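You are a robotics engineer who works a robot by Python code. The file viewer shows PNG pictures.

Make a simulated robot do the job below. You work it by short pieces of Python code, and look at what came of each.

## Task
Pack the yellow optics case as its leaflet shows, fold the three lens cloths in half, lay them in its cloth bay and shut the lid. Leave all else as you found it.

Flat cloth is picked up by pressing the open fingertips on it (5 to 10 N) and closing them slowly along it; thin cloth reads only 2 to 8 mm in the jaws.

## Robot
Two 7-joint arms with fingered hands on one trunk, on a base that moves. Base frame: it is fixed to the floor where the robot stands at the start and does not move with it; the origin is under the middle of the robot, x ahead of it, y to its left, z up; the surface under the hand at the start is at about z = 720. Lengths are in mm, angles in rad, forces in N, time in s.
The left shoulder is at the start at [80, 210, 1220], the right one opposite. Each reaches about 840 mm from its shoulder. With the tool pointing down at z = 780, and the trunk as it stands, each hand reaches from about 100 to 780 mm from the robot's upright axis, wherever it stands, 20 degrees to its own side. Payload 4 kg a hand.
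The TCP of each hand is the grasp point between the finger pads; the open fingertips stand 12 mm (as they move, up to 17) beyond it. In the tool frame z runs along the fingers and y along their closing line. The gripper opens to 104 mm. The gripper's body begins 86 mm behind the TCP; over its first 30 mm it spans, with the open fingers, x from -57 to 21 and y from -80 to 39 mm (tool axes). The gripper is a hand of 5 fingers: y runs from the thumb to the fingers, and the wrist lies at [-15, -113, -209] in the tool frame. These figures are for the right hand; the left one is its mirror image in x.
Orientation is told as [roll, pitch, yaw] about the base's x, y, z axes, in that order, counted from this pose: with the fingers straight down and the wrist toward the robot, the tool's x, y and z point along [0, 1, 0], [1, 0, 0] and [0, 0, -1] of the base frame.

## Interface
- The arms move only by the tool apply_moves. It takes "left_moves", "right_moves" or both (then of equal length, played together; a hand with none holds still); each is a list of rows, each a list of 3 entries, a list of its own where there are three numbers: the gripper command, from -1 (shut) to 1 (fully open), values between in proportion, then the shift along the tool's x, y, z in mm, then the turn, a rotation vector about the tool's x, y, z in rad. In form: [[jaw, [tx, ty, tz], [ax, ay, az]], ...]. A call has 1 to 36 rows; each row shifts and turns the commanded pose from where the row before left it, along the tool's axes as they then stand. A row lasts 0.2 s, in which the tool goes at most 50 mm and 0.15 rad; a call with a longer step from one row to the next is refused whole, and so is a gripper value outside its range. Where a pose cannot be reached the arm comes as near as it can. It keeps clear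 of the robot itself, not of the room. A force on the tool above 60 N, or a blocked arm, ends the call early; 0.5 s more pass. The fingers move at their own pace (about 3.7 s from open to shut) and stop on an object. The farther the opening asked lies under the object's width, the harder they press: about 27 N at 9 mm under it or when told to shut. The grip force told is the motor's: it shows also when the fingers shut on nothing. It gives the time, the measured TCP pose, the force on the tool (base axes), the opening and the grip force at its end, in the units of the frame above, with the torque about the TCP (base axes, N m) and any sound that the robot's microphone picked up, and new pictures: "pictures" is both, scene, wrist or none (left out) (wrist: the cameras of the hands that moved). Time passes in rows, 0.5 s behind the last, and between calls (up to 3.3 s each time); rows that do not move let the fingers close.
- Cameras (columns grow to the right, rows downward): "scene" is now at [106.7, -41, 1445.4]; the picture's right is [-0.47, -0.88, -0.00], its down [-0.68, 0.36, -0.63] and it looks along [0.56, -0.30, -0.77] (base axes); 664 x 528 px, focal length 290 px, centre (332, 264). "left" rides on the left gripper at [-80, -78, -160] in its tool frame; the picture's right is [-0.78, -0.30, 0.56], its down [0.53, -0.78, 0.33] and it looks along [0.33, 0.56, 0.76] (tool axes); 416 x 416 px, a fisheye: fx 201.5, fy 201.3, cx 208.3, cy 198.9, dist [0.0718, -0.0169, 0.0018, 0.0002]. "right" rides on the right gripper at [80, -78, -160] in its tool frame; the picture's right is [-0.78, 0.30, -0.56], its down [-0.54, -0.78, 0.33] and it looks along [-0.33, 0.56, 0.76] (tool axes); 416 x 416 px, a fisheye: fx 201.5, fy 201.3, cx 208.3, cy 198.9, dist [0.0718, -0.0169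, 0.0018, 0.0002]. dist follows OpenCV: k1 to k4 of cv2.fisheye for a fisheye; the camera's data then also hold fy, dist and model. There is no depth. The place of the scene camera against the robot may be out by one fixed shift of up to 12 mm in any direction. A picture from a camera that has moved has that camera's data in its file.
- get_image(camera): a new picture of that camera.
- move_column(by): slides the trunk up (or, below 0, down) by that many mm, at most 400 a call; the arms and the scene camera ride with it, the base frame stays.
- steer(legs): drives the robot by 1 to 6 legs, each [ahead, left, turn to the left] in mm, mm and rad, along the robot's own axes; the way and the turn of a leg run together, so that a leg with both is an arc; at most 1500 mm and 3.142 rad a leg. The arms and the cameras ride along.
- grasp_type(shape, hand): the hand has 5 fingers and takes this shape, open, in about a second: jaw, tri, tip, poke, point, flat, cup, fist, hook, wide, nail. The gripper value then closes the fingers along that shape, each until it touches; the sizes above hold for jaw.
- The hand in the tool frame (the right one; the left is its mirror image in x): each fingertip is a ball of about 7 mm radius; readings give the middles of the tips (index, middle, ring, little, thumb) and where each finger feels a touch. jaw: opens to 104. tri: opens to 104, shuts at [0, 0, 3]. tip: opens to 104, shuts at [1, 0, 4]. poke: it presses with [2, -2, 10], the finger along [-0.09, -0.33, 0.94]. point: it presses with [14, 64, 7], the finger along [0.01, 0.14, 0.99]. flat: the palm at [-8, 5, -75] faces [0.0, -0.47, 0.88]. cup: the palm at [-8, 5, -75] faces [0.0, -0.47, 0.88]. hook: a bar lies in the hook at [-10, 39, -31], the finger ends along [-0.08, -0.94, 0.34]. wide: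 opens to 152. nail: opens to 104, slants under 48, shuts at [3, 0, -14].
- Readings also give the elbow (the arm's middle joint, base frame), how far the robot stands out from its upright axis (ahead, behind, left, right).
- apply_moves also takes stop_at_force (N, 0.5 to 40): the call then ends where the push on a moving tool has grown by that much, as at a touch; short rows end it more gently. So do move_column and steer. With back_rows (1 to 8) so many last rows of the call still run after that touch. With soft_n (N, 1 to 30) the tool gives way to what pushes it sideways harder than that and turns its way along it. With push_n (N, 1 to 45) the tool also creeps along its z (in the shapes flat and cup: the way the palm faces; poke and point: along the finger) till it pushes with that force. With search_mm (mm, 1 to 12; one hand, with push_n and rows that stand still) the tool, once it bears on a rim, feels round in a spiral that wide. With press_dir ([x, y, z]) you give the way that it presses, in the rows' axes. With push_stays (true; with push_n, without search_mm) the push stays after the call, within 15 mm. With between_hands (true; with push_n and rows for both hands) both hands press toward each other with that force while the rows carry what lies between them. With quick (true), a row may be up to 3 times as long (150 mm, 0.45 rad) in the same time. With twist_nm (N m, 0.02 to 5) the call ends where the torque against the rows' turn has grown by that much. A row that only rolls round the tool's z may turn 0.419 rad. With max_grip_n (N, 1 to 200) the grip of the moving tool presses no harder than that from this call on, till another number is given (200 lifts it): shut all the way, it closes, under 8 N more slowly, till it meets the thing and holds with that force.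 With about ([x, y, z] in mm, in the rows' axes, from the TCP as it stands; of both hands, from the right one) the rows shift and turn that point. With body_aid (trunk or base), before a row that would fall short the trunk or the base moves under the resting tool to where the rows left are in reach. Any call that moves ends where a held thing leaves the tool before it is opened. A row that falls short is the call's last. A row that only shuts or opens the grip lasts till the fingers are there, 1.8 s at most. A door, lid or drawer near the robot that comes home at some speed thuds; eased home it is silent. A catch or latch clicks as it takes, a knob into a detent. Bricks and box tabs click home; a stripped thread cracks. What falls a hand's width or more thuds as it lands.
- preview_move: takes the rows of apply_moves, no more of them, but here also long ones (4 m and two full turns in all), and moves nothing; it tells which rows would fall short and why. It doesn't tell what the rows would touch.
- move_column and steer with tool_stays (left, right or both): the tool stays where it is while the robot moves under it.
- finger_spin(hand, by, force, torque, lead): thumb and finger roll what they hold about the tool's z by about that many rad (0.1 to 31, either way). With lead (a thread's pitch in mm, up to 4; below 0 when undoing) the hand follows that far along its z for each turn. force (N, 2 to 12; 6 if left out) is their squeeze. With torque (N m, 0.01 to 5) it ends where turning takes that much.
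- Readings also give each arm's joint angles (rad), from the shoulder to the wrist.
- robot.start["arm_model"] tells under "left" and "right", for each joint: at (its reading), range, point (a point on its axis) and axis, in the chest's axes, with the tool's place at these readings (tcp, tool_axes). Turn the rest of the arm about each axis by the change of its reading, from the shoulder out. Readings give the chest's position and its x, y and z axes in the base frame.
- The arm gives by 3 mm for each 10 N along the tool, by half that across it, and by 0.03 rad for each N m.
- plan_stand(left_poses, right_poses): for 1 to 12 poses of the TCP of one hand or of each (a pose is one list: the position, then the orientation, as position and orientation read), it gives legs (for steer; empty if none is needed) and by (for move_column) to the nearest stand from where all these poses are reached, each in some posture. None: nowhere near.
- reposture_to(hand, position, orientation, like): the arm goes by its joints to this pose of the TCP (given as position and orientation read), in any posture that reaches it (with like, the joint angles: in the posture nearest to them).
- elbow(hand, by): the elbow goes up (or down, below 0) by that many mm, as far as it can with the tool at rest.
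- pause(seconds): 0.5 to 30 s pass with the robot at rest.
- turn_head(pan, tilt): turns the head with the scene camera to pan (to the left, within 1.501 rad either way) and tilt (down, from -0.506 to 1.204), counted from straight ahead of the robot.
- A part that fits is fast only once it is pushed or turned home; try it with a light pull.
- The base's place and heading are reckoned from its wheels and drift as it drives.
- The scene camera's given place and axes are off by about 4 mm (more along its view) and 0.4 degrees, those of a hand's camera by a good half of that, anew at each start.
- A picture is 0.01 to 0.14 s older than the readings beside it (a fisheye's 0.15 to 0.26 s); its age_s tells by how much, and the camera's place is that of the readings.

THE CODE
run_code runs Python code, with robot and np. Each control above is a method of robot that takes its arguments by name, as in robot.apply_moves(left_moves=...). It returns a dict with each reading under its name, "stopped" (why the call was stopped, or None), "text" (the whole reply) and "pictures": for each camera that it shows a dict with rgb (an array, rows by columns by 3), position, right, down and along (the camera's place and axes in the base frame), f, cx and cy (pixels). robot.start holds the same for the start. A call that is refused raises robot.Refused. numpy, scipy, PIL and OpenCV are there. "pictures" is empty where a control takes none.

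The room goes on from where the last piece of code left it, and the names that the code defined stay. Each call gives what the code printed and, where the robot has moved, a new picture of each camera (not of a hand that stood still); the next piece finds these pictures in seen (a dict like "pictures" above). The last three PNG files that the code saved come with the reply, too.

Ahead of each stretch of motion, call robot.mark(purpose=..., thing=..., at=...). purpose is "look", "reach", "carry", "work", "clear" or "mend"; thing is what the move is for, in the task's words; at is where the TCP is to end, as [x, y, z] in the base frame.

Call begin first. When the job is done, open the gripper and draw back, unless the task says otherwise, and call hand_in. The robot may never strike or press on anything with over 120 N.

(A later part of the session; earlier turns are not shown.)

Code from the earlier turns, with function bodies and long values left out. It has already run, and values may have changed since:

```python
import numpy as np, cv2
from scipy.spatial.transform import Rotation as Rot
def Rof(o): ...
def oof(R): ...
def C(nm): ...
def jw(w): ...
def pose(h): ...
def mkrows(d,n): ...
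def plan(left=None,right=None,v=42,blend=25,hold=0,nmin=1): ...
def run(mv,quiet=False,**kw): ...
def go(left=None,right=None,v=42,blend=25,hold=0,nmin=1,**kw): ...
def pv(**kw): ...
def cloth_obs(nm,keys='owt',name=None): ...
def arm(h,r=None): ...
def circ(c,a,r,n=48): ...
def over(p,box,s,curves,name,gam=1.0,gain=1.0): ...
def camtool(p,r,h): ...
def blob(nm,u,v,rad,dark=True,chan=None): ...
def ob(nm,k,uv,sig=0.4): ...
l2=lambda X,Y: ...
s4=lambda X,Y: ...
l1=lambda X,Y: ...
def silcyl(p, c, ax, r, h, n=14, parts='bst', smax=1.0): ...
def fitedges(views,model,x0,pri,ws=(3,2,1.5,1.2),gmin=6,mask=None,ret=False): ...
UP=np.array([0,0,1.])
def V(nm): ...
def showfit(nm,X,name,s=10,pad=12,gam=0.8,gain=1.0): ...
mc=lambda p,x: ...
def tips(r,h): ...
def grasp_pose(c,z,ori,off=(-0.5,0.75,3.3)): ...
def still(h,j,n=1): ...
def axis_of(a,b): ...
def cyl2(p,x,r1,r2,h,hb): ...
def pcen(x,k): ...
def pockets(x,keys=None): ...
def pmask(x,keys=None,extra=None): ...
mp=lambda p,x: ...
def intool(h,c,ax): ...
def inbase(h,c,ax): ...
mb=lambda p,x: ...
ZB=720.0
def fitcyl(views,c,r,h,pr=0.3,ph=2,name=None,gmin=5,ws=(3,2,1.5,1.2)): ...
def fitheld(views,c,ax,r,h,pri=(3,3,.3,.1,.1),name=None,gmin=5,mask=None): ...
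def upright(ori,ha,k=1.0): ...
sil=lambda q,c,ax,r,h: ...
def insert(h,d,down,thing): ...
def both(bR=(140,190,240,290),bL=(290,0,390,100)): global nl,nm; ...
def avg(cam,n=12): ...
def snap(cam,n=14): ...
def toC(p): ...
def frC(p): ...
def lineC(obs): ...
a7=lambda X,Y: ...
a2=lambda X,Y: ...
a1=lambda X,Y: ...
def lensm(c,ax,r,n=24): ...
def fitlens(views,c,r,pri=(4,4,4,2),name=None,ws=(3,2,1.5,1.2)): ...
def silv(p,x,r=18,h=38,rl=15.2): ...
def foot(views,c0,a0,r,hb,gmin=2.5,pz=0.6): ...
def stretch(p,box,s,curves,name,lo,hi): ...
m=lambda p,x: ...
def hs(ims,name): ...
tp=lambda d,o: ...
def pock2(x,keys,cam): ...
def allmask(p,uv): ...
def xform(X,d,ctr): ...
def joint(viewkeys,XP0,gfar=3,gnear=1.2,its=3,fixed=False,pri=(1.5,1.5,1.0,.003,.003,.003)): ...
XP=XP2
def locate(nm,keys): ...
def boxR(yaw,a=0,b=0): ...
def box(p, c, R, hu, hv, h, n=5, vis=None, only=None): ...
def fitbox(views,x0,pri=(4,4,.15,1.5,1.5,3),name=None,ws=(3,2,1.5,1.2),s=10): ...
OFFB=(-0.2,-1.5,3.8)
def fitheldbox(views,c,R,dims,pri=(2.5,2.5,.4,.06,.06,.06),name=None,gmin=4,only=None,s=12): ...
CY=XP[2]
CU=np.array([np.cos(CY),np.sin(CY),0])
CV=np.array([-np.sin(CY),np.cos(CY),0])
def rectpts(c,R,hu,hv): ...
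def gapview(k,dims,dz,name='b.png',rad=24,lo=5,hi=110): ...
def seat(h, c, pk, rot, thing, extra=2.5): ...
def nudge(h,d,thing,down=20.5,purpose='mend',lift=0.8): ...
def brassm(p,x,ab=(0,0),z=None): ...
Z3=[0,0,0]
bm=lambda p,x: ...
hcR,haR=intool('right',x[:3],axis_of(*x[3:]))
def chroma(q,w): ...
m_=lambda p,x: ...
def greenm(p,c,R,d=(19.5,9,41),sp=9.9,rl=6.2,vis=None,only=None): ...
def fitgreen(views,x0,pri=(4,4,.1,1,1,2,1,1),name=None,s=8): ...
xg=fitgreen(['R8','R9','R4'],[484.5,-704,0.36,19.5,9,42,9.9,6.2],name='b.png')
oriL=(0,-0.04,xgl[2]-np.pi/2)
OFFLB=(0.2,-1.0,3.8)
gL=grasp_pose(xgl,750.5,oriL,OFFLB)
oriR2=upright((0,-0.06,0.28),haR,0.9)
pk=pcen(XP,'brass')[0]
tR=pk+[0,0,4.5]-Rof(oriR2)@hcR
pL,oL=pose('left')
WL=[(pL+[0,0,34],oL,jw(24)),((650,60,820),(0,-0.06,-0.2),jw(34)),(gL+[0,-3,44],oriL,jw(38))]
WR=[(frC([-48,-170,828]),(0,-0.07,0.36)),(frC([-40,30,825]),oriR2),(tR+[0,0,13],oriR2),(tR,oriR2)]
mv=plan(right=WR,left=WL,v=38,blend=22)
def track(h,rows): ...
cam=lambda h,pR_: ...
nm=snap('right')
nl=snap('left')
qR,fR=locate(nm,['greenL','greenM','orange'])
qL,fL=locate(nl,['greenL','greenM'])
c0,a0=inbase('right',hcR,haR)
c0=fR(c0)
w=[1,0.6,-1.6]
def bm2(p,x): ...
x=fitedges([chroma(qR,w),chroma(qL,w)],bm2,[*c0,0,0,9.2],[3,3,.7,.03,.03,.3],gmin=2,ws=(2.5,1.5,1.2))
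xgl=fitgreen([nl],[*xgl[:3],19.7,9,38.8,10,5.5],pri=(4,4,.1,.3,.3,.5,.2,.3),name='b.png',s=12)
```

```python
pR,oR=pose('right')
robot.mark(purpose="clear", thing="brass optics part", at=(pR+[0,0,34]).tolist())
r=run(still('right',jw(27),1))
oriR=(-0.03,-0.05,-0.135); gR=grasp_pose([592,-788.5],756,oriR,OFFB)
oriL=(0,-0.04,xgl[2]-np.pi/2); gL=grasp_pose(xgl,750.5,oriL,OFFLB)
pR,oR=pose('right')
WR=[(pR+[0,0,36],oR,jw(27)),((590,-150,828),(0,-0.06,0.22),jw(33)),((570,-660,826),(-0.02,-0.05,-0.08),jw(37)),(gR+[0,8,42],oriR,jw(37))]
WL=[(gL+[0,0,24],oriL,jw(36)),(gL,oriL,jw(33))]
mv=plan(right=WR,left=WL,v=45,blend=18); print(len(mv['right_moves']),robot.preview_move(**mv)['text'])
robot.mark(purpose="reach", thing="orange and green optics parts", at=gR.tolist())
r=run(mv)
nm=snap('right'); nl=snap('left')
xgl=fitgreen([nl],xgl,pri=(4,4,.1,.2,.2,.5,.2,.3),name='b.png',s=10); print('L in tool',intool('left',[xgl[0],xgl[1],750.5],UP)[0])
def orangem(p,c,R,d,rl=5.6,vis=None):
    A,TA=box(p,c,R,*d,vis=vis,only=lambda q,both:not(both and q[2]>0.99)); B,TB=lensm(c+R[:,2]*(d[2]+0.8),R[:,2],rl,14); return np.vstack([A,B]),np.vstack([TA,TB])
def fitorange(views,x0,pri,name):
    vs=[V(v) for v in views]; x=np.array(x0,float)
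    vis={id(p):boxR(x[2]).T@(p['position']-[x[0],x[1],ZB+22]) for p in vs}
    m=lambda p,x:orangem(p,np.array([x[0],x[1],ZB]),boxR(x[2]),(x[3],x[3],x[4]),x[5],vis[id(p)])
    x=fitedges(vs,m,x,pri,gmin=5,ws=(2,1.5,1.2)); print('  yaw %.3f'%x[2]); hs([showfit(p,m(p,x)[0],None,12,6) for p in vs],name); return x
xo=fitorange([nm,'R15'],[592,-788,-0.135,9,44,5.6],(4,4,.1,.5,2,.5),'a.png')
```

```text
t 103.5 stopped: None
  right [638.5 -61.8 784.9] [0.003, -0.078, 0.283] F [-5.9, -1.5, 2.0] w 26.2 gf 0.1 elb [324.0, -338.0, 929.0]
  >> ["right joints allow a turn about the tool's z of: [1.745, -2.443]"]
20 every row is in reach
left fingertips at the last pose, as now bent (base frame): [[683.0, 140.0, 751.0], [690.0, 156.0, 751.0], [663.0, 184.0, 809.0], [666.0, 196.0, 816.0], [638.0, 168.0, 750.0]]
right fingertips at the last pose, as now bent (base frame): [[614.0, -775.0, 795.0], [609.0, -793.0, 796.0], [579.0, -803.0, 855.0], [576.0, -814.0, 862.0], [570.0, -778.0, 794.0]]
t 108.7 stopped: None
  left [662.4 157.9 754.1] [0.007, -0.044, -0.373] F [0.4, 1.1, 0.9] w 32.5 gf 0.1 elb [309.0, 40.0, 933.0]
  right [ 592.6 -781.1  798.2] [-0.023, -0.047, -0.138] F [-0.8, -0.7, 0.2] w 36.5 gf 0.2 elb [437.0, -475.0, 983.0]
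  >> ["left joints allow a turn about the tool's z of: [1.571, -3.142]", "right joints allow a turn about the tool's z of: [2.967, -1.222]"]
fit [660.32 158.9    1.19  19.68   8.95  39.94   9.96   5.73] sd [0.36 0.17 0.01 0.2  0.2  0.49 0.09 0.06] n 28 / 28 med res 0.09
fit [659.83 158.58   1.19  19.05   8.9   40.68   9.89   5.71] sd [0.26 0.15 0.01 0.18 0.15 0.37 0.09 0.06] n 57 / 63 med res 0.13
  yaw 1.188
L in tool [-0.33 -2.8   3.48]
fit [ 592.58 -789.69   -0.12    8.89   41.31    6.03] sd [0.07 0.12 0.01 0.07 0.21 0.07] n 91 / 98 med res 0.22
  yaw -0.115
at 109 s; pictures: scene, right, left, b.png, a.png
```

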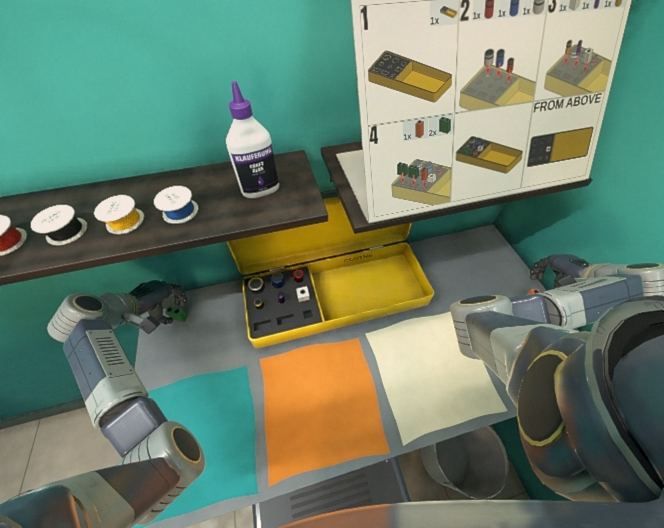

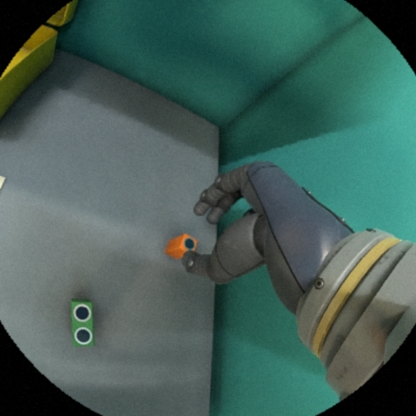

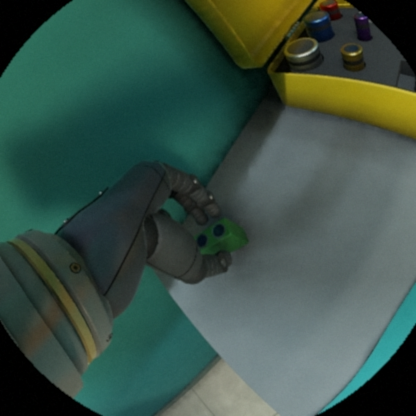

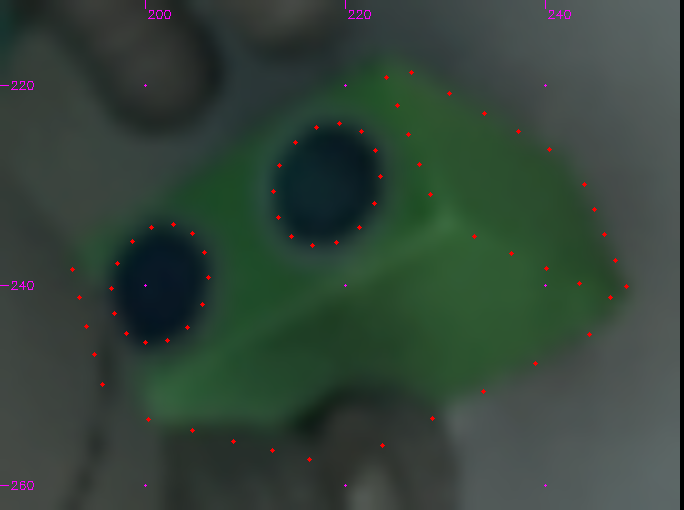

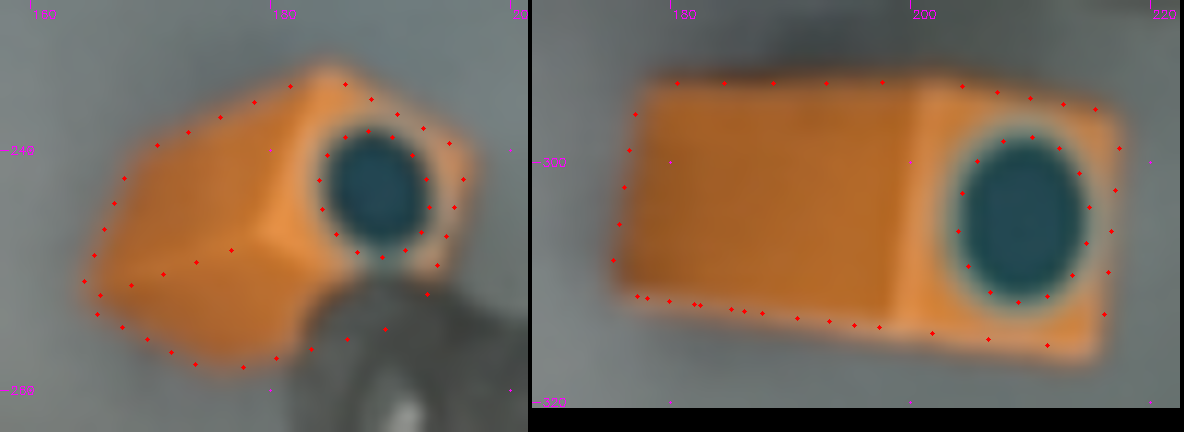

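```python
xo=fitorange([nm],[*xo[:3],9,42,5.9],(4,4,.1,.2,1,.3),'a.png')
oriR=(-0.02,-0.05,xo[2]); gR=grasp_pose(xo,754,oriR,(-0.3,-1.0,3.8)); print(gR)
pL,oL=pose('left'); gL=pL+Rof(oL)@[-0.3,-1.8,0]
robot.mark(purpose="reach", thing="orange and green optics parts", at=gR.tolist())
r=go(right=[(gR+[0,0,22],oriR,jw(35)),(gR,oriR,jw(32))],left=[(gL,oL,jw(30))],v=16,blend=10)
nm=snap('right'); nl=snap('left')
xo=fitorange([nm],xo,(4,4,.1,.2,1,.3),'a.png'); print('R in tool',intool('right',[xo[0],xo[1],754],UP)[0],r['right_fingertips'])
xgl=fitgreen([nl],[*xgl[:3],19.7,9,40,10,5.7],pri=(4,4,.1,.1,.1,.3,.1,.2)); print('L in tool',intool('left',[xgl[0],xgl[1],750.5],UP)[0])
```

```text
fit [ 593.19 -790.09   -0.07    8.99   41.2     5.95] sd [0.14 0.19 0.01 0.08 0.42 0.11] n 46 / 49 med res 0.13
  yaw -0.070
[ 594.02 -789.77  757.84]
t 110.0 stopped: None
  left [661.2 158.3 754.1] [0.005, -0.042, -0.373] F [0.4, 1.5, 0.6] w 29.3 gf 0.0 elb [308.0, 40.0, 933.0]
  right [ 593.8 -789.4  757.7] [-0.019, -0.052, -0.075] F [-0.1, -0.7, 0.9] w 32.3 gf 0.1 elb [431.0, -493.0, 985.0]
  >> ["left joints allow a turn about the tool's z of: [1.571, -3.142]", "right joints allow a turn about the tool's z of: [2.793, -0.873]"]
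fit [ 592.66 -789.39   -0.1     9.06   40.69    6.4 ] sd [0.14 0.17 0.01 0.09 0.31 0.08] n 45 / 49 med res 0.13
  yaw -0.096
R in tool [-0.   -1.33  3.64] [[9.3, 22.8, 4.5], [-8.8, 22.2, 3.5], [-25.6, -7.0, -56.6], [-36.0, -9.3, -61.3], [-0.6, -22.5, 2.5]]
fit [661.61 158.45   1.21  19.7    9.    40.    10.     5.67] sd [0.24 0.12 0.01 0.1  0.1  0.3  0.07 0.06] n 28 / 28 med res 0.12
fit [660.94 158.1    1.21  19.04   9.05  40.9    9.96   5.63] sd [0.23 0.12 0.01 0.15 0.11 0.32 0.07 0.06] n 55 / 63 med res 0.13
  yaw 1.206
L in tool [-0.3  -0.31  3.59]
at 110 s; pictures: scene, right, left, a.png
```

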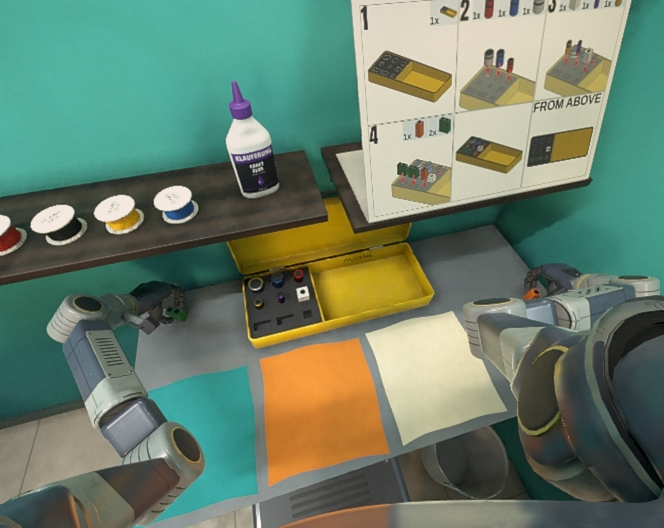

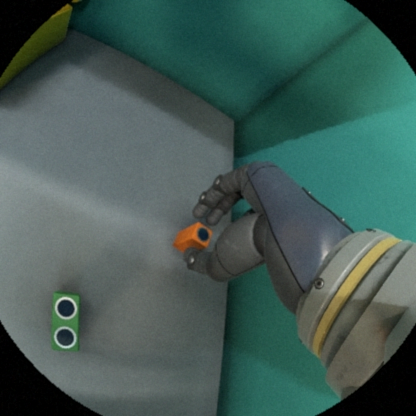

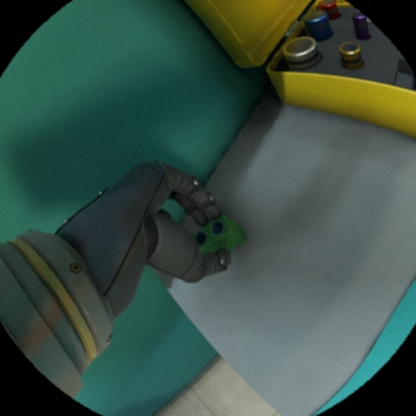

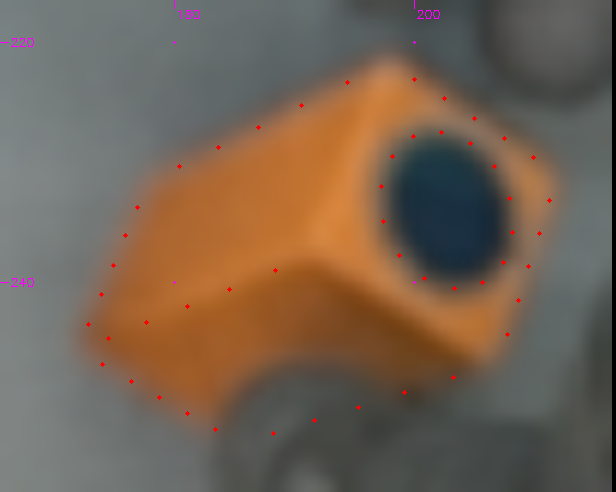

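```python
r=run({'right_moves':[[-1,Z3,Z3]]*5,'left_moves':[[-1,Z3,Z3]]*5},max_grip_n=12)
print(r['right_fingertips'],r['left_fingertips'])
nm=snap('right'); nl=snap('left')
def fitgen(views,model,c,R,hmid,pri=(2.5,2.5,.4,.06,.06,.08),name=None,gmin=4,ws=(2.5,1.5,1.2,1.2),s=12):
    vs=[V(v) if isinstance(v,str) else v for v in views]
    vis={id(p):R.T@(p['position']-(c+R[:,2]*hmid)) for p in vs}
    m=lambda p,x:model(p,np.array(x[:3]),Rot.from_rotvec(x[3:]).as_matrix()@R,vis[id(p)])
    x=fitedges(vs,m,[*c,0,0,0],pri,gmin=gmin,ws=ws); Rn=Rot.from_rotvec(x[3:]).as_matrix()@R
    print('  yaw %.3f'%np.arctan2(Rn[1,0],Rn[0,0]),'tilt mrad',(Rn[:2,2]*1000).round())
    if name: hs([showfit(p,m(p,x)[0],None,s,8,0.7,1.3) for p in vs],name)
    return x[:3],Rn
mO=lambda p,c,R,vis:orangem(p,c,R,(9.1,9.1,41.0),6.0,vis)
mG=lambda p,c,R,vis:greenm(p,c,R,(19.6,9,40.2),10,5.65,vis,only=lambda q,both:q[2]<0.99 or abs(q[0])>0.99)
c,Rb=fitgen([nm],mO,np.array([xo[0],xo[1],ZB]),boxR(xo[2]),20,name='a.png'); hcR,hRR=intool('right',c,Rb); print(hcR)
c,Rb=fitgen([nl],mG,np.array([xgl[0],xgl[1],ZB]),boxR(xgl[2]),20,name='b.png'); hcL,hRL=intool('left',c,Rb); print(hcL)
```

```text
t 112.5 stopped: None
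  right [ 593.7 -789.8  757.5] [-0.019, -0.052, -0.075] F [0.2, -0.5, 1.2] w 17.1 gf 11.7 elb [430.0, -493.0, 985.0]
  left [661.3 158.2 754.1] [0.005, -0.042, -0.373] F [0.0, 1.0, 0.7] w 11.8 gf 12.2 elb [308.0, 40.0, 933.0]
  >> ["left joints allow a turn about the tool's z of: [1.571, -3.142]", "right joints allow a turn about the tool's z of: [2.793, -0.873]"]
[[7.7, 14.6, 2.9], [-8.8, 14.3, 2.5], [-25.7, -5.1, -65.5], [-37.3, -5.9, -70.5], [-0.5, -13.4, 2.9]] [[-8.2, 11.6, 5.2], [9.7, 14.1, 4.4], [24.3, -4.1, -64.5], [37.1, -6.1, -69.6], [0.6, -16.0, 3.4]]
fit [ 592.34 -789.92  723.35   -0.02    0.02   -0.06] sd [0.42 0.41 1.   0.01 0.01 0.02] n 47 / 49 med res 0.12
  yaw -0.157 tilt mrad [21. 16.]
[ 0.42 -3.12 34.03]
fit [661.07 159.2  719.79   0.01   0.01  -0.07] sd [0.26 0.16 0.4  0.   0.01 0.01] n 52 / 63 med res 0.09
  yaw 1.140 tilt mrad [  7. -11.]
[ 0.68 -2.02 34.26]
at 112 s; pictures: scene, right, left, a.png, b.png
```

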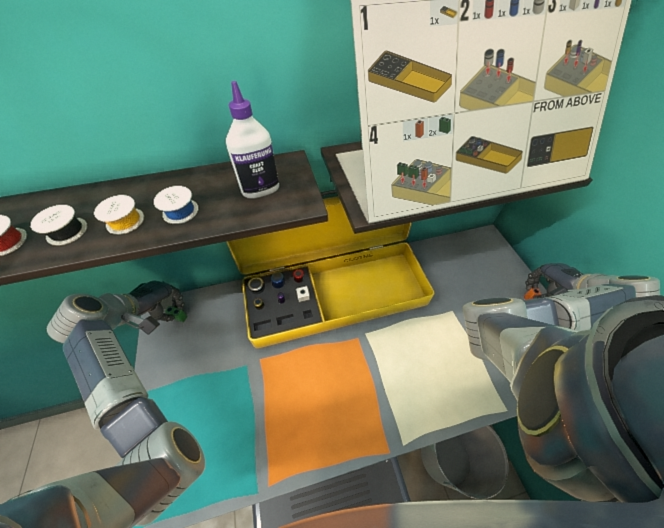

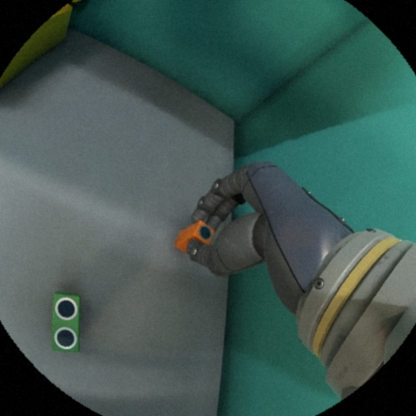

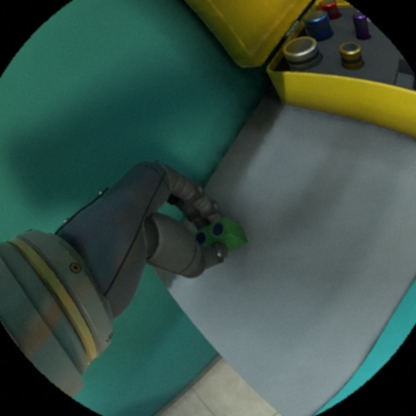

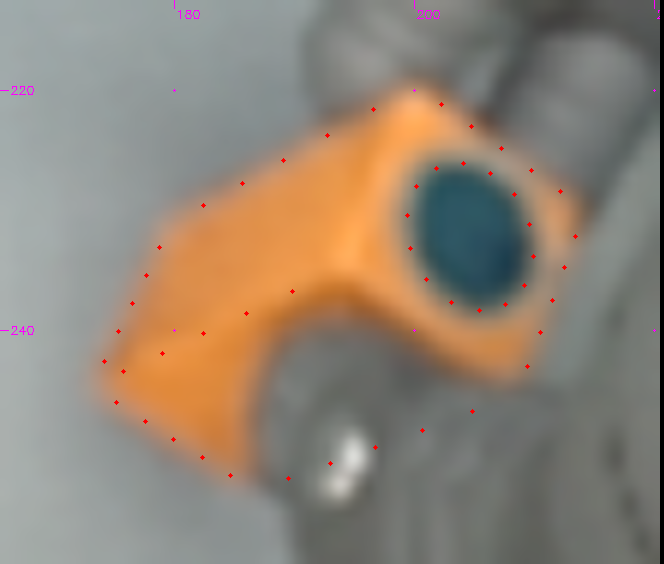

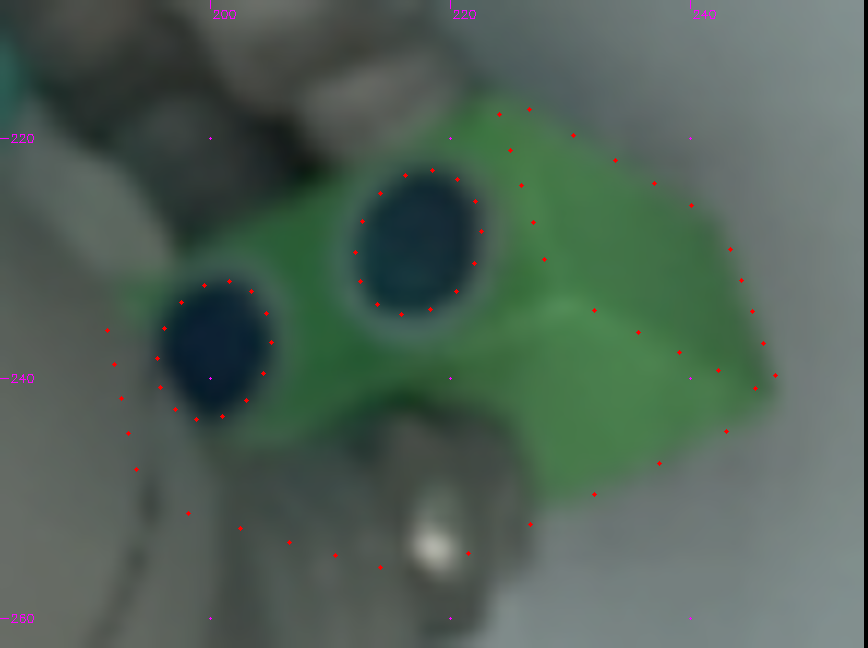

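```python
hcR=hcR+2.0*np.array([-0.38,0.36,0.9])*[1,1,1]   # half of the fitted lift is likely blur
Rt=boxR(CY)@hRR.T; oriR2=oof(Rt); pk=pcen(XP,'orange')[0]
tR=pk+[0,0,5]-Rt@hcR-0.5*CU; print(tR,oriR2.round(3).tolist())
pL,oL=pose('left'); pR,oR=pose('right')
WR=[(pR+[0,8,66],oR),((585,-600,828),(-0.02,-0.06,0.02)),(tR+[-6,-50,16],oriR2),(tR+[0,0,12],oriR2),(tR,oriR2)]
WL=[(pL+[0,0,55],oL),((580,60,826),(0,-0.05,-0.37))]
mv=plan(right=WR,left=WL,v=45,blend=24); print(len(mv['right_moves']),robot.preview_move(**mv)['text'])
robot.mark(purpose="carry", thing="orange optics part", at=(tR-[0,0,22]).tolist())
r=run(mv)
nm=snap('right'); nl=snap('left')
qR,fR=locate(nm,['greenL','greenM']); qL,fL=locate(nl,['greenL','greenM'])
c0,R0_=inbase('right',hcR,hRR); print('told',toC(c0)-toC(pk)); c0=fR(c0); print('predicted',toC(c0)-toC(pk))
c,Rb=fitgen([qR,qL],mO,c0,R0_,20,pri=(2.5,2.5,2,.06,.06,.08),name='a.png'); print('fit',toC(c)-toC(pk))
gapview('orange',(9.1,9.1),c[2]-pk[2],rad=20,lo=0,hi=130)
```

```text
[ 601.72 -181.81  809.24] [-0.001, -0.072, 0.217]
18 every row is in reach
left fingertips at the last pose, as now bent (base frame): [[587.0, 48.0, 822.0], [596.0, 64.0, 823.0], [581.0, 87.0, 891.0], [584.0, 99.0, 896.0], [565.0, 68.0, 823.0]]
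right fingertips at the last pose, as now bent (base frame): [[613.0, -170.0, 805.0], [616.0, -187.0, 805.0], [596.0, -208.0, 871.0], [597.0, -220.0, 876.0], [586.0, -185.0, 804.0]]
t 117.2 stopped: None
  left [579.1  61.4 826.3] [-0.005, -0.047, -0.379] F [0.6, 2.6, 0.5] w 11.8 gf 11.9 elb [210.0, 17.0, 919.0]
  right [ 599.8 -182.1  806.5] [-0.005, -0.07, 0.222] F [0.9, -0.2, 0.5] w 17.1 gf 12.4 elb [255.0, -407.0, 920.0]
  >> ["left joints allow a turn about the tool's z of: [3.316, -4.189]", "right joints allow a turn about the tool's z of: [3.142, -4.014]"]
R38 [-0.38 -0.91 -1.21] [-3.3 -0.2  1.1] far n 20 -0.04 near n 15 0.09
L29 [1.17 0.3  0.13] [-0.4 -1.4  1. ] far n 20 0.00 near n 20 0.04
told [-2.5  -0.17  2.26]
predicted [-2.03  1.19  3.26]
fit [ 601.3  -181.72  769.97    0.01    0.02    0.07] sd [0.19 0.16 0.26 0.   0.   0.02] n 88 / 98 med res 0.23
  yaw 0.210 tilt mrad [19. -8.]
fit [-1.12  0.51  1.64]
at 117 s; pictures: scene, right, left, a.png, b.png
```

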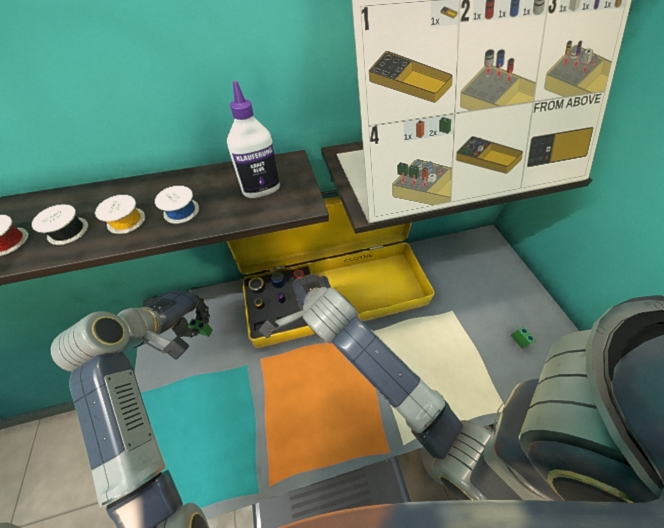

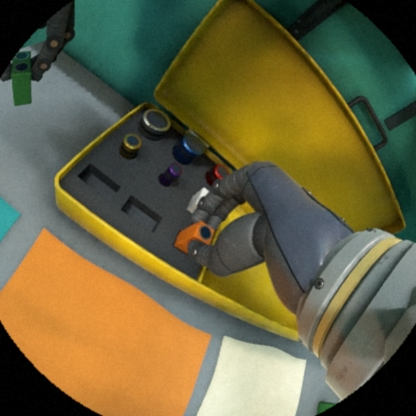

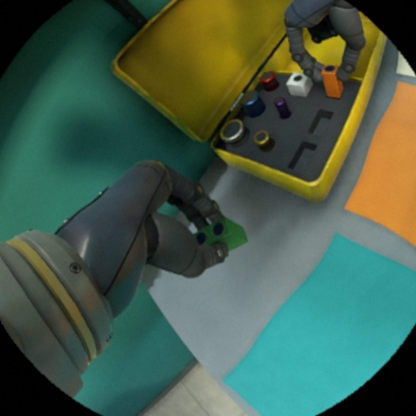

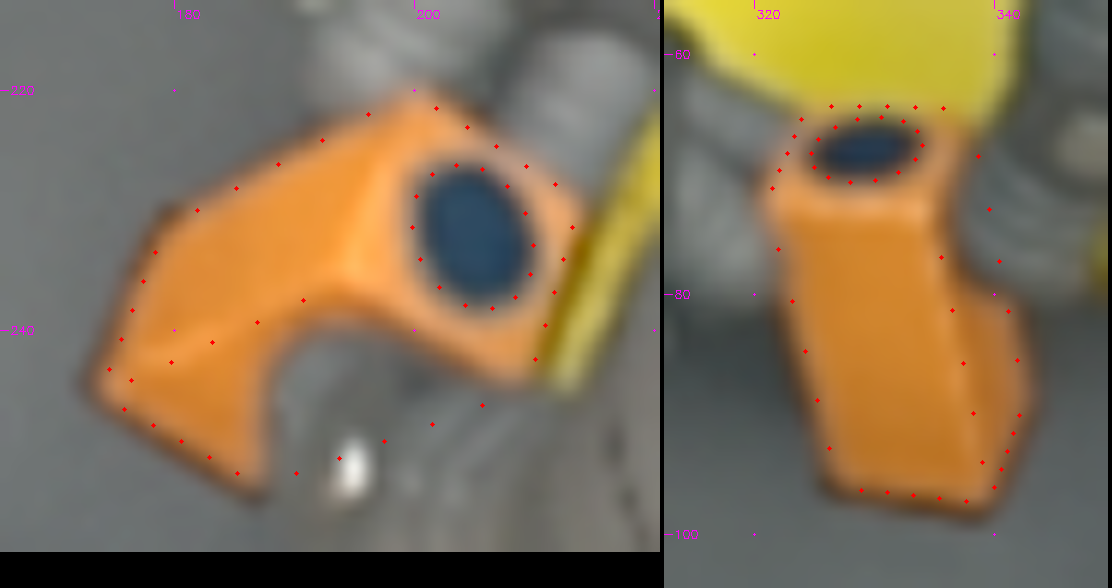

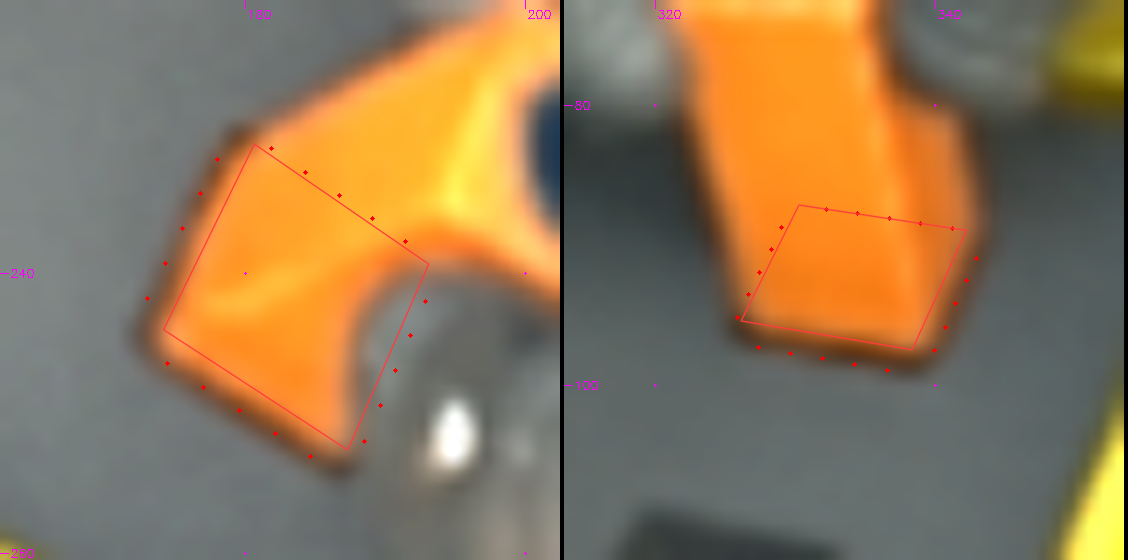

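```python
r=nudge('right',0.3*CU,'orange optics part',down=22.5,purpose='carry',lift=0)
both(bL=(280,40,380,140))
```

```text
t 119.8 stopped: stopped in row 9 (right hand): the force on the tool changed by as much as was asked; the commanded pose now lies on the row's line, as far along as the tool got
  right [ 600.5 -181.8  788.4] [-0.005, -0.07, 0.222] F [0.8, -1.2, 2.1] w 16.0 gf 12.1 elb [252.0, -410.0, 920.0]
  >> ["right joints allow a turn about the tool's z of: [2.967, -3.84]", "stopped in row 9 (right hand): the force on the tool changed by as much as was asked; the commanded pose now lies on the row's line, as far along as the tool got"]
went [  0.7   0.3 -18.1]
at 120 s; pictures: scene, right, a.png
```

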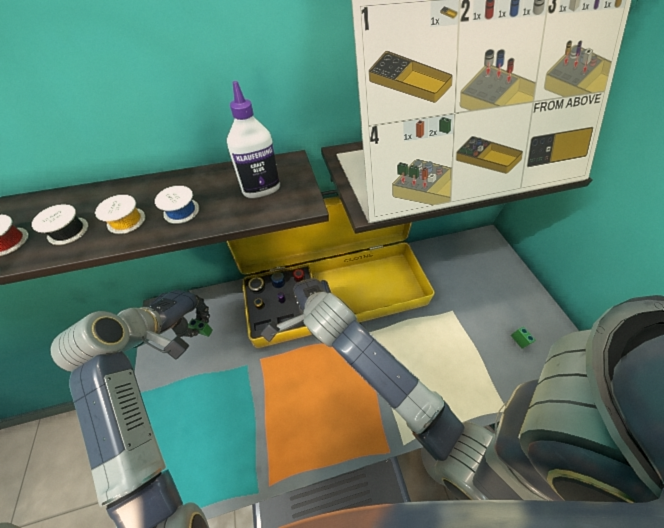

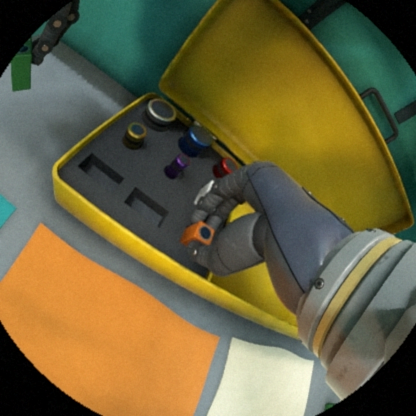

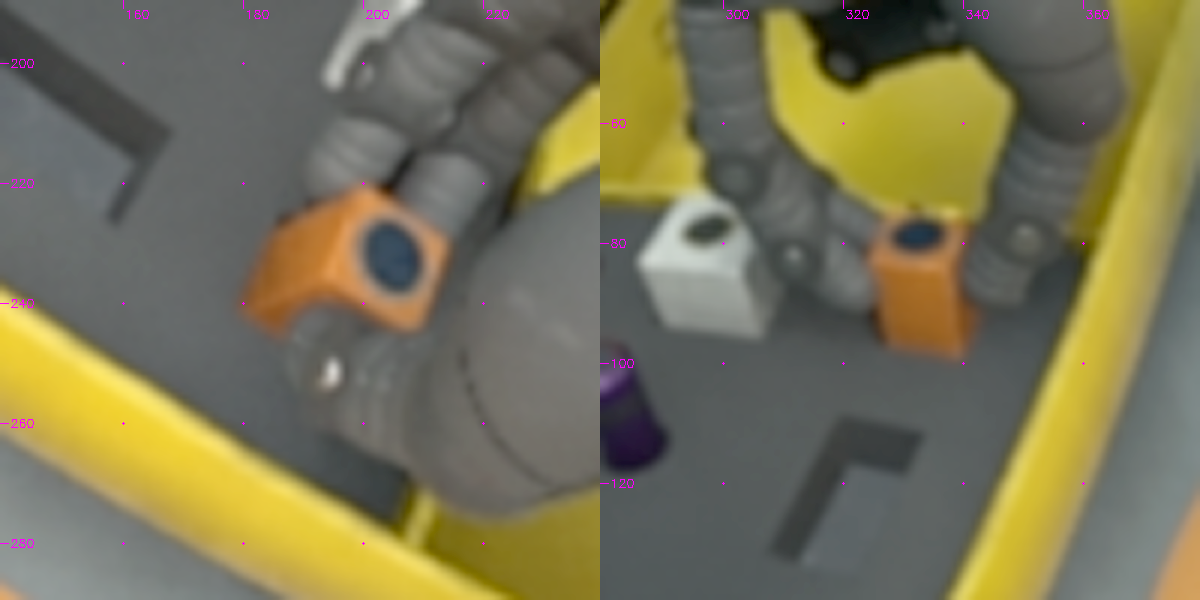

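```python
pR,oR=pose('right')
robot.mark(purpose="clear", thing="orange optics part", at=(pR+[0,0,32]).tolist())
r=run(still('right',jw(26),1))
xg=fitgreen(['R35','R36'],[*xg[:3],19.7,9,40,10,5.7],pri=(4,4,.1,.2,.2,.7,.2,.3))
oriR=(0,-0.04,xg[2]-np.pi/2); gR=grasp_pose(xg,751,oriR,(-0.3,-1.0,3.8))
pR,oR=pose('right')
WR=[(pR+[0,0,33],oR,jw(26)),((570,-280,826),(0,-0.06,0.0),jw(32)),((500,-640,815),(0,-0.04,-1.1),jw(37)),(gR+[0,3,42],oriR,jw(37))]
mv=plan(right=WR,v=45,blend=20); print(len(mv['right_moves']),robot.preview_move(**mv)['text'])
robot.mark(purpose="reach", thing="green optics part", at=gR.tolist())
r=run(mv)
nm=snap('right')
xg=fitgreen([nm],xg,pri=(4,4,.1,.2,.2,.4,.1,.2),name='a.png',s=12)
```

```text
t 121.1 stopped: None
  right [ 600.3 -182.   787.5] [-0.005, -0.07, 0.222] F [1.0, -0.9, 0.4] w 26.9 gf 0.0 elb [251.0, -410.0, 920.0]
  >> ["right joints allow a turn about the tool's z of: [2.967, -3.84]"]
fit [ 486.9  -706.29    0.3    19.7     9.     47.5     9.47    5.41] sd [0.19 0.07 0.   0.2  0.2  1.11 0.08 0.05] n 56 / 56 med res 0.09
Traceback (most recent call last):
  File "code82", line 5, in <module>
    xg=fitgreen(['R35','R36'],[*xg[:3],19.7,9,40,10,5.7],pri=(4,4,.1,.2,.2,.7,.2,.3))
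  File "code73", line 14, in fitgreen
    x=fitedges(vs,m,x,pri,gmin=4,ws=(2,1.5,1.2)); print('  yaw %.3f'%x[2])
  File "code24", line 39, in fitedges
    s=least_squares(f,x,loss='cauchy',f_scale=1.5+ (w>2)*3); x=s.x
  File "code24", line 38, in f
    def f(x): return np.concatenate([np.nan_to_num(((proj(p,model(p,x)[0])-m[0])*m[1]).sum(1))*m[2]/0.25 for p,m in zip(views,M)]+[(x-x0)/pri])
                                                     ~~~~~~~~~~~~~~~~~~~~~^~~~~
ValueError: operands could not be broadcast together with shapes (63,2) (53,2)
at 121 s; pictures: scene, right
```

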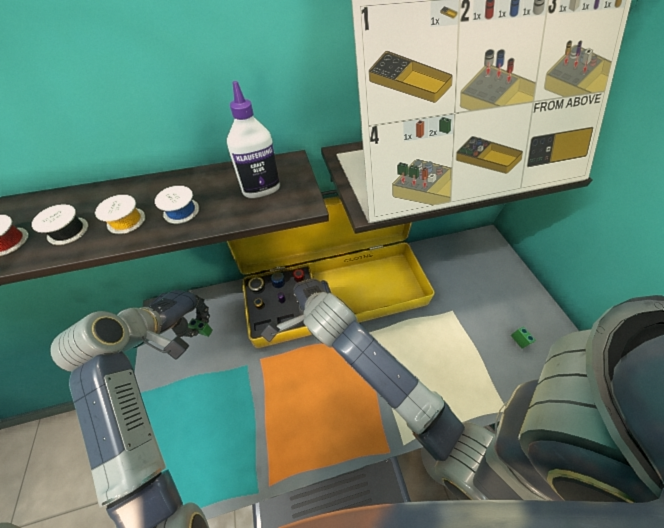

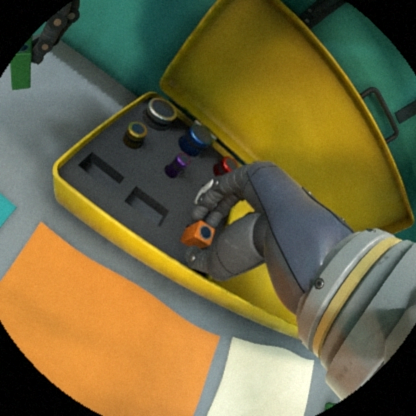

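```python
_box=box
def box(p,c,R,hu,hv,h,n=5,vis=None,only=None):
    if vis is not None: vis=np.where(np.abs(vis)>28,np.sign(vis)*1e3,0)
    return _box(p,c,R,hu,hv,h,n,vis,only)
print(xg)
xg=np.array([485.3,-706.4,0.297,19.7,9,40.2,10,5.65])
oriR=(0,-0.04,xg[2]-np.pi/2); gR=grasp_pose(xg,751,oriR,(-0.3,-1.0,3.8))
pR,oR=pose('right')
WR=[(pR+[0,0,33],oR,jw(26)),((570,-280,826),(0,-0.06,0.0),jw(32)),((500,-640,815),(0,-0.04,-1.1),jw(37)),(gR+[0,3,42],oriR,jw(37))]
mv=plan(right=WR,v=45,blend=20); pvw=robot.preview_move(**mv)['text']; print(len(mv['right_moves']),pvw)
if pvw.startswith('every row'):
    robot.mark(purpose="reach", thing="green optics part", at=gR.tolist())
    r=run(mv)
    nm=snap('right')
    xg=fitgreen([nm],xg,pri=(4,4,.1,.2,.2,.2,.1,.2),name='a.png',s=12)
```

```text
[ 484.99 -706.76    0.29   19.65    8.25   39.42    9.97    5.63]
15 every row is in reach
right fingertips at the last pose, as now bent (base frame): [[499.0, -720.0, 795.0], [482.0, -725.0, 795.0], [458.0, -703.0, 855.0], [446.0, -705.0, 862.0], [477.0, -684.0, 793.0]]
t 125.2 stopped: None
  right [ 484.7 -702.8  796.5] [-0.004, -0.042, -1.271] F [0.3, 0.9, -0.3] w 36.5 gf 0.1 elb [229.0, -385.0, 922.0]
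  >> ["right joints allow a turn about the tool's z of: [3.142, -0.524]"]
fit [ 484.07 -703.94    0.3    19.7     9.     40.19    9.98    5.46] sd [0.11 0.15 0.01 0.2  0.2  0.2  0.07 0.07] n 28 / 28 med res 0.12
fit [ 484.05 -703.93    0.3    19.3     8.97   40.17    9.97    5.45] sd [0.09 0.12 0.01 0.12 0.12 0.18 0.07 0.07] n 57 / 63 med res 0.12
  yaw 0.300
at 125 s; pictures: scene, right, a.png
```

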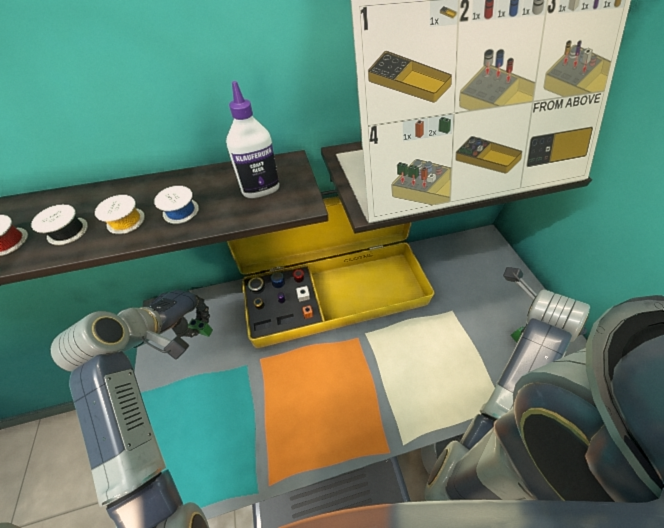

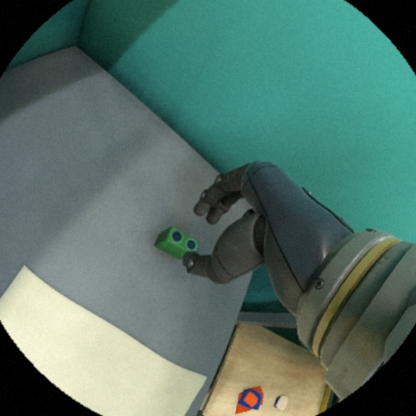

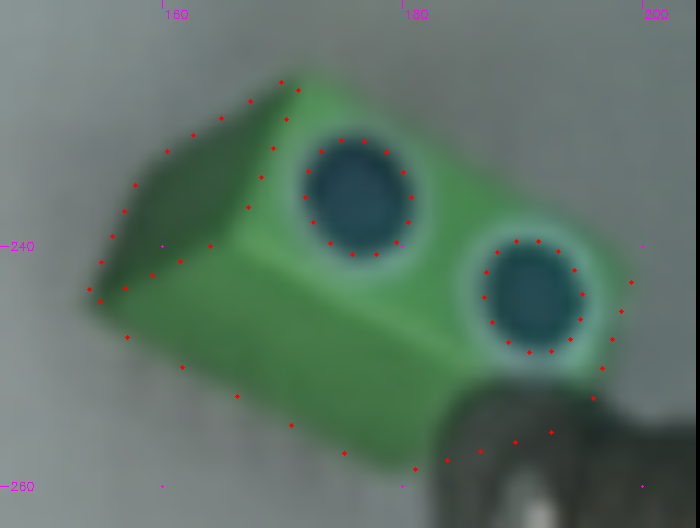

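```python
oriR=(0,-0.04,xg[2]-np.pi/2); gR=grasp_pose(xg,751,oriR,(-0.3,-1.0,3.8))
robot.mark(purpose="reach", thing="green optics part", at=gR.tolist())
r=go(right=[(gR+[0,0,22],oriR,jw(35)),(gR,oriR,jw(31))],v=16,blend=10)
nm=snap('right'); xg=fitgreen([nm],xg,pri=(4,4,.1,.1,.1,.2,.1,.2)); it=intool('right',[xg[0],xg[1],751],UP)[0]; print('in tool',it)
if np.abs(it[:2]-[-0.3,-1]).max()<3:
    d=[float(it[0]+0.3),float(it[1]+1.0),0]
    r=run({'right_moves':[[jw(28),d,Z3]]+[[-1,Z3,Z3]]*4},max_grip_n=12)
    nm=snap('right')
    c,Rb=fitgen([nm],mG,np.array([xg[0],xg[1],ZB]),boxR(xg[2]),20,name='a.png'); hcR,hRR=intool('right',c,Rb); print(hcR,hRR)
```

```text
t 126.4 stopped: None
  right [ 485.  -704.9  754.6] [0.002, -0.037, -1.278] F [-0.3, -0.9, 0.3] w 31.6 gf 0.1 elb [218.0, -387.0, 924.0]
  >> ["right joints allow a turn about the tool's z of: [3.142, -3.84]"]
fit [ 484.75 -704.08    0.29   19.3     8.97   40.16    9.68    5.47] sd [0.1  0.16 0.01 0.1  0.1  0.2  0.08 0.05] n 28 / 28 med res 0.06
fit [ 484.53 -704.64    0.3    19.03    8.92   39.33    9.69    5.5 ] sd [0.13 0.2  0.01 0.15 0.1  0.32 0.06 0.06] n 53 / 63 med res 0.07
  yaw 0.298
in tool [-0.39 -0.52  3.58]
t 128.5 stopped: None
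  right [ 485.  -704.9  754.8] [0.002, -0.037, -1.278] F [0.0, -0.9, 0.0] w 16.2 gf 11.6 elb [218.0, -387.0, 924.0]
  >> ["right joints allow a turn about the tool's z of: [3.142, -3.84]"]
fit [ 483.31 -705.52  720.     -0.02   -0.01   -0.02] sd [0.15 0.28 0.36 0.01 0.   0.01] n 52 / 63 med res 0.14
  yaw 0.273 tilt mrad [-5. 15.]
[-1.86 -1.18 34.78] [[ 1.    0.02  0.  ]
 [ 0.02 -1.    0.02]
 [ 0.   -0.02 -1.  ]]
at 129 s; pictures: scene, right, a.png
```

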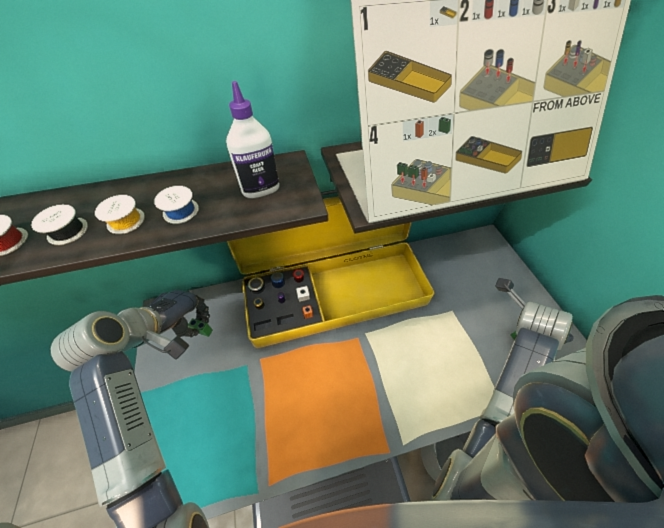

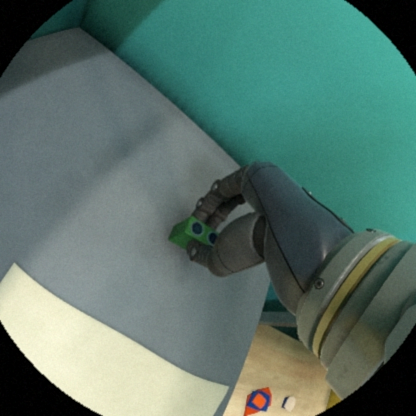

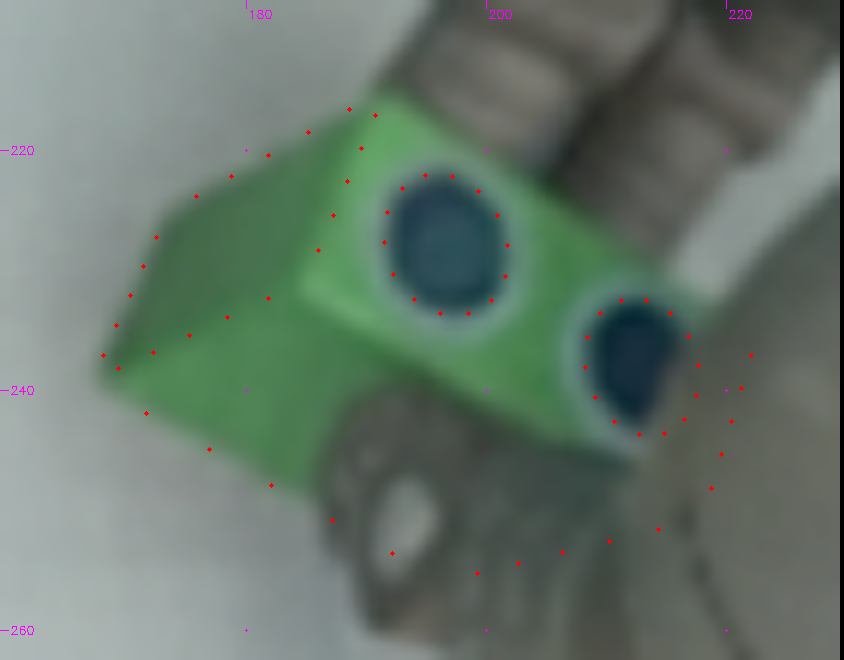

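```python
Rt=boxR(CY+np.pi/2)@hRL.T; oriL2=oof(Rt); pk=pcen(XP,'greenL')[0]
tL=pk+[0,0,4.5]-Rt@hcL-0.3*CU; print(tL,oriL2.round(3).tolist())
pL,oL=pose('left'); pR,oR=pose('right')
WL=[(tL+[-2,25,16],oriL2),(tL+[0,0,12],oriL2),(tL,oriL2)]
WR=[(pR+[0,0,55],oR),((530,-370,828),(0,-0.04,0.3))]
mv=plan(right=WR,left=WL,v=45,blend=20); pvw=robot.preview_move(**mv)['text']; print(len(mv['right_moves']),pvw)
robot.mark(purpose="carry", thing="green optics part", at=(tL-[0,0,22]).tolist())
r=run(mv)
nm=snap('right'); nl=snap('left')
qR,fR=locate(nm,['greenM']); qL,fL=locate(nl,['greenM'])
c0,R0_=inbase('left',hcL,hRL); print('told',toC(c0)-toC(pk)); c0=fL(c0); print('predicted',toC(c0)-toC(pk))
c,Rb=fitgen([qL,qR],mG,c0,R0_,20,pri=(2.5,2.5,1,.06,.06,.08),name='a.png',s=10); print('fit',toC(c)-toC(pk),'want yaw',CY+np.pi/2)
gapview('greenL',(9.0,19.6),c[2]-pk[2],rad=24,lo=0,hi=90)
```

```text
[587.26 -71.22 807.15] [-0.003, -0.052, 0.194]
15 every row is in reach
left fingertips at the last pose, as now bent (base frame): [[601.0, -78.0, 803.0], [599.0, -60.0, 804.0], [575.0, -48.0, 873.0], [571.0, -37.0, 878.0], [572.0, -75.0, 803.0]]
right fingertips at the last pose, as now bent (base frame): [[540.0, -359.0, 825.0], [545.0, -375.0, 825.0], [528.0, -397.0, 892.0], [530.0, -408.0, 897.0], [514.0, -375.0, 826.0]]
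t 131.9 stopped: None
  left [587.4 -71.6 807.2] [-0.003, -0.052, 0.192] F [-0.3, 3.2, 1.3] w 11.1 gf 11.4 elb [197.0, 33.0, 921.0]
  right [ 529.1 -370.8  828.5] [-0.005, -0.044, 0.304] F [-0.6, -1.8, 0.2] w 16.2 gf 12.4 elb [133.0, -507.0, 979.0]
  >> ["left joints allow a turn about the tool's z of: [4.189, -2.967]", "right joints allow a turn about the tool's z of: [1.571, -1.92]"]
R43 [-0.29  1.95 -0.48] [-0.2  2.2  1. ] far n 9 0.10 near n 10 0.15
L31 [0.82 0.07 0.07] [ 0.1 -0.6 -0.1] far n 9 0.01 near n 5 -0.04
told [-0.23 -0.39  4.55]
predicted [-1.18 -0.35  4.42]
fit [582.97 -75.58 776.1   -0.05   0.05   0.01] sd [0.18 0.2  0.28 0.   0.   0.01] n 99 / 126 med res 0.25
  yaw 1.717 tilt mrad [47. 45.]
fit [-4.88 -4.3   7.77] want yaw 1.7068437254159674
at 132 s; pictures: scene, right, left, a.png, b.png
```

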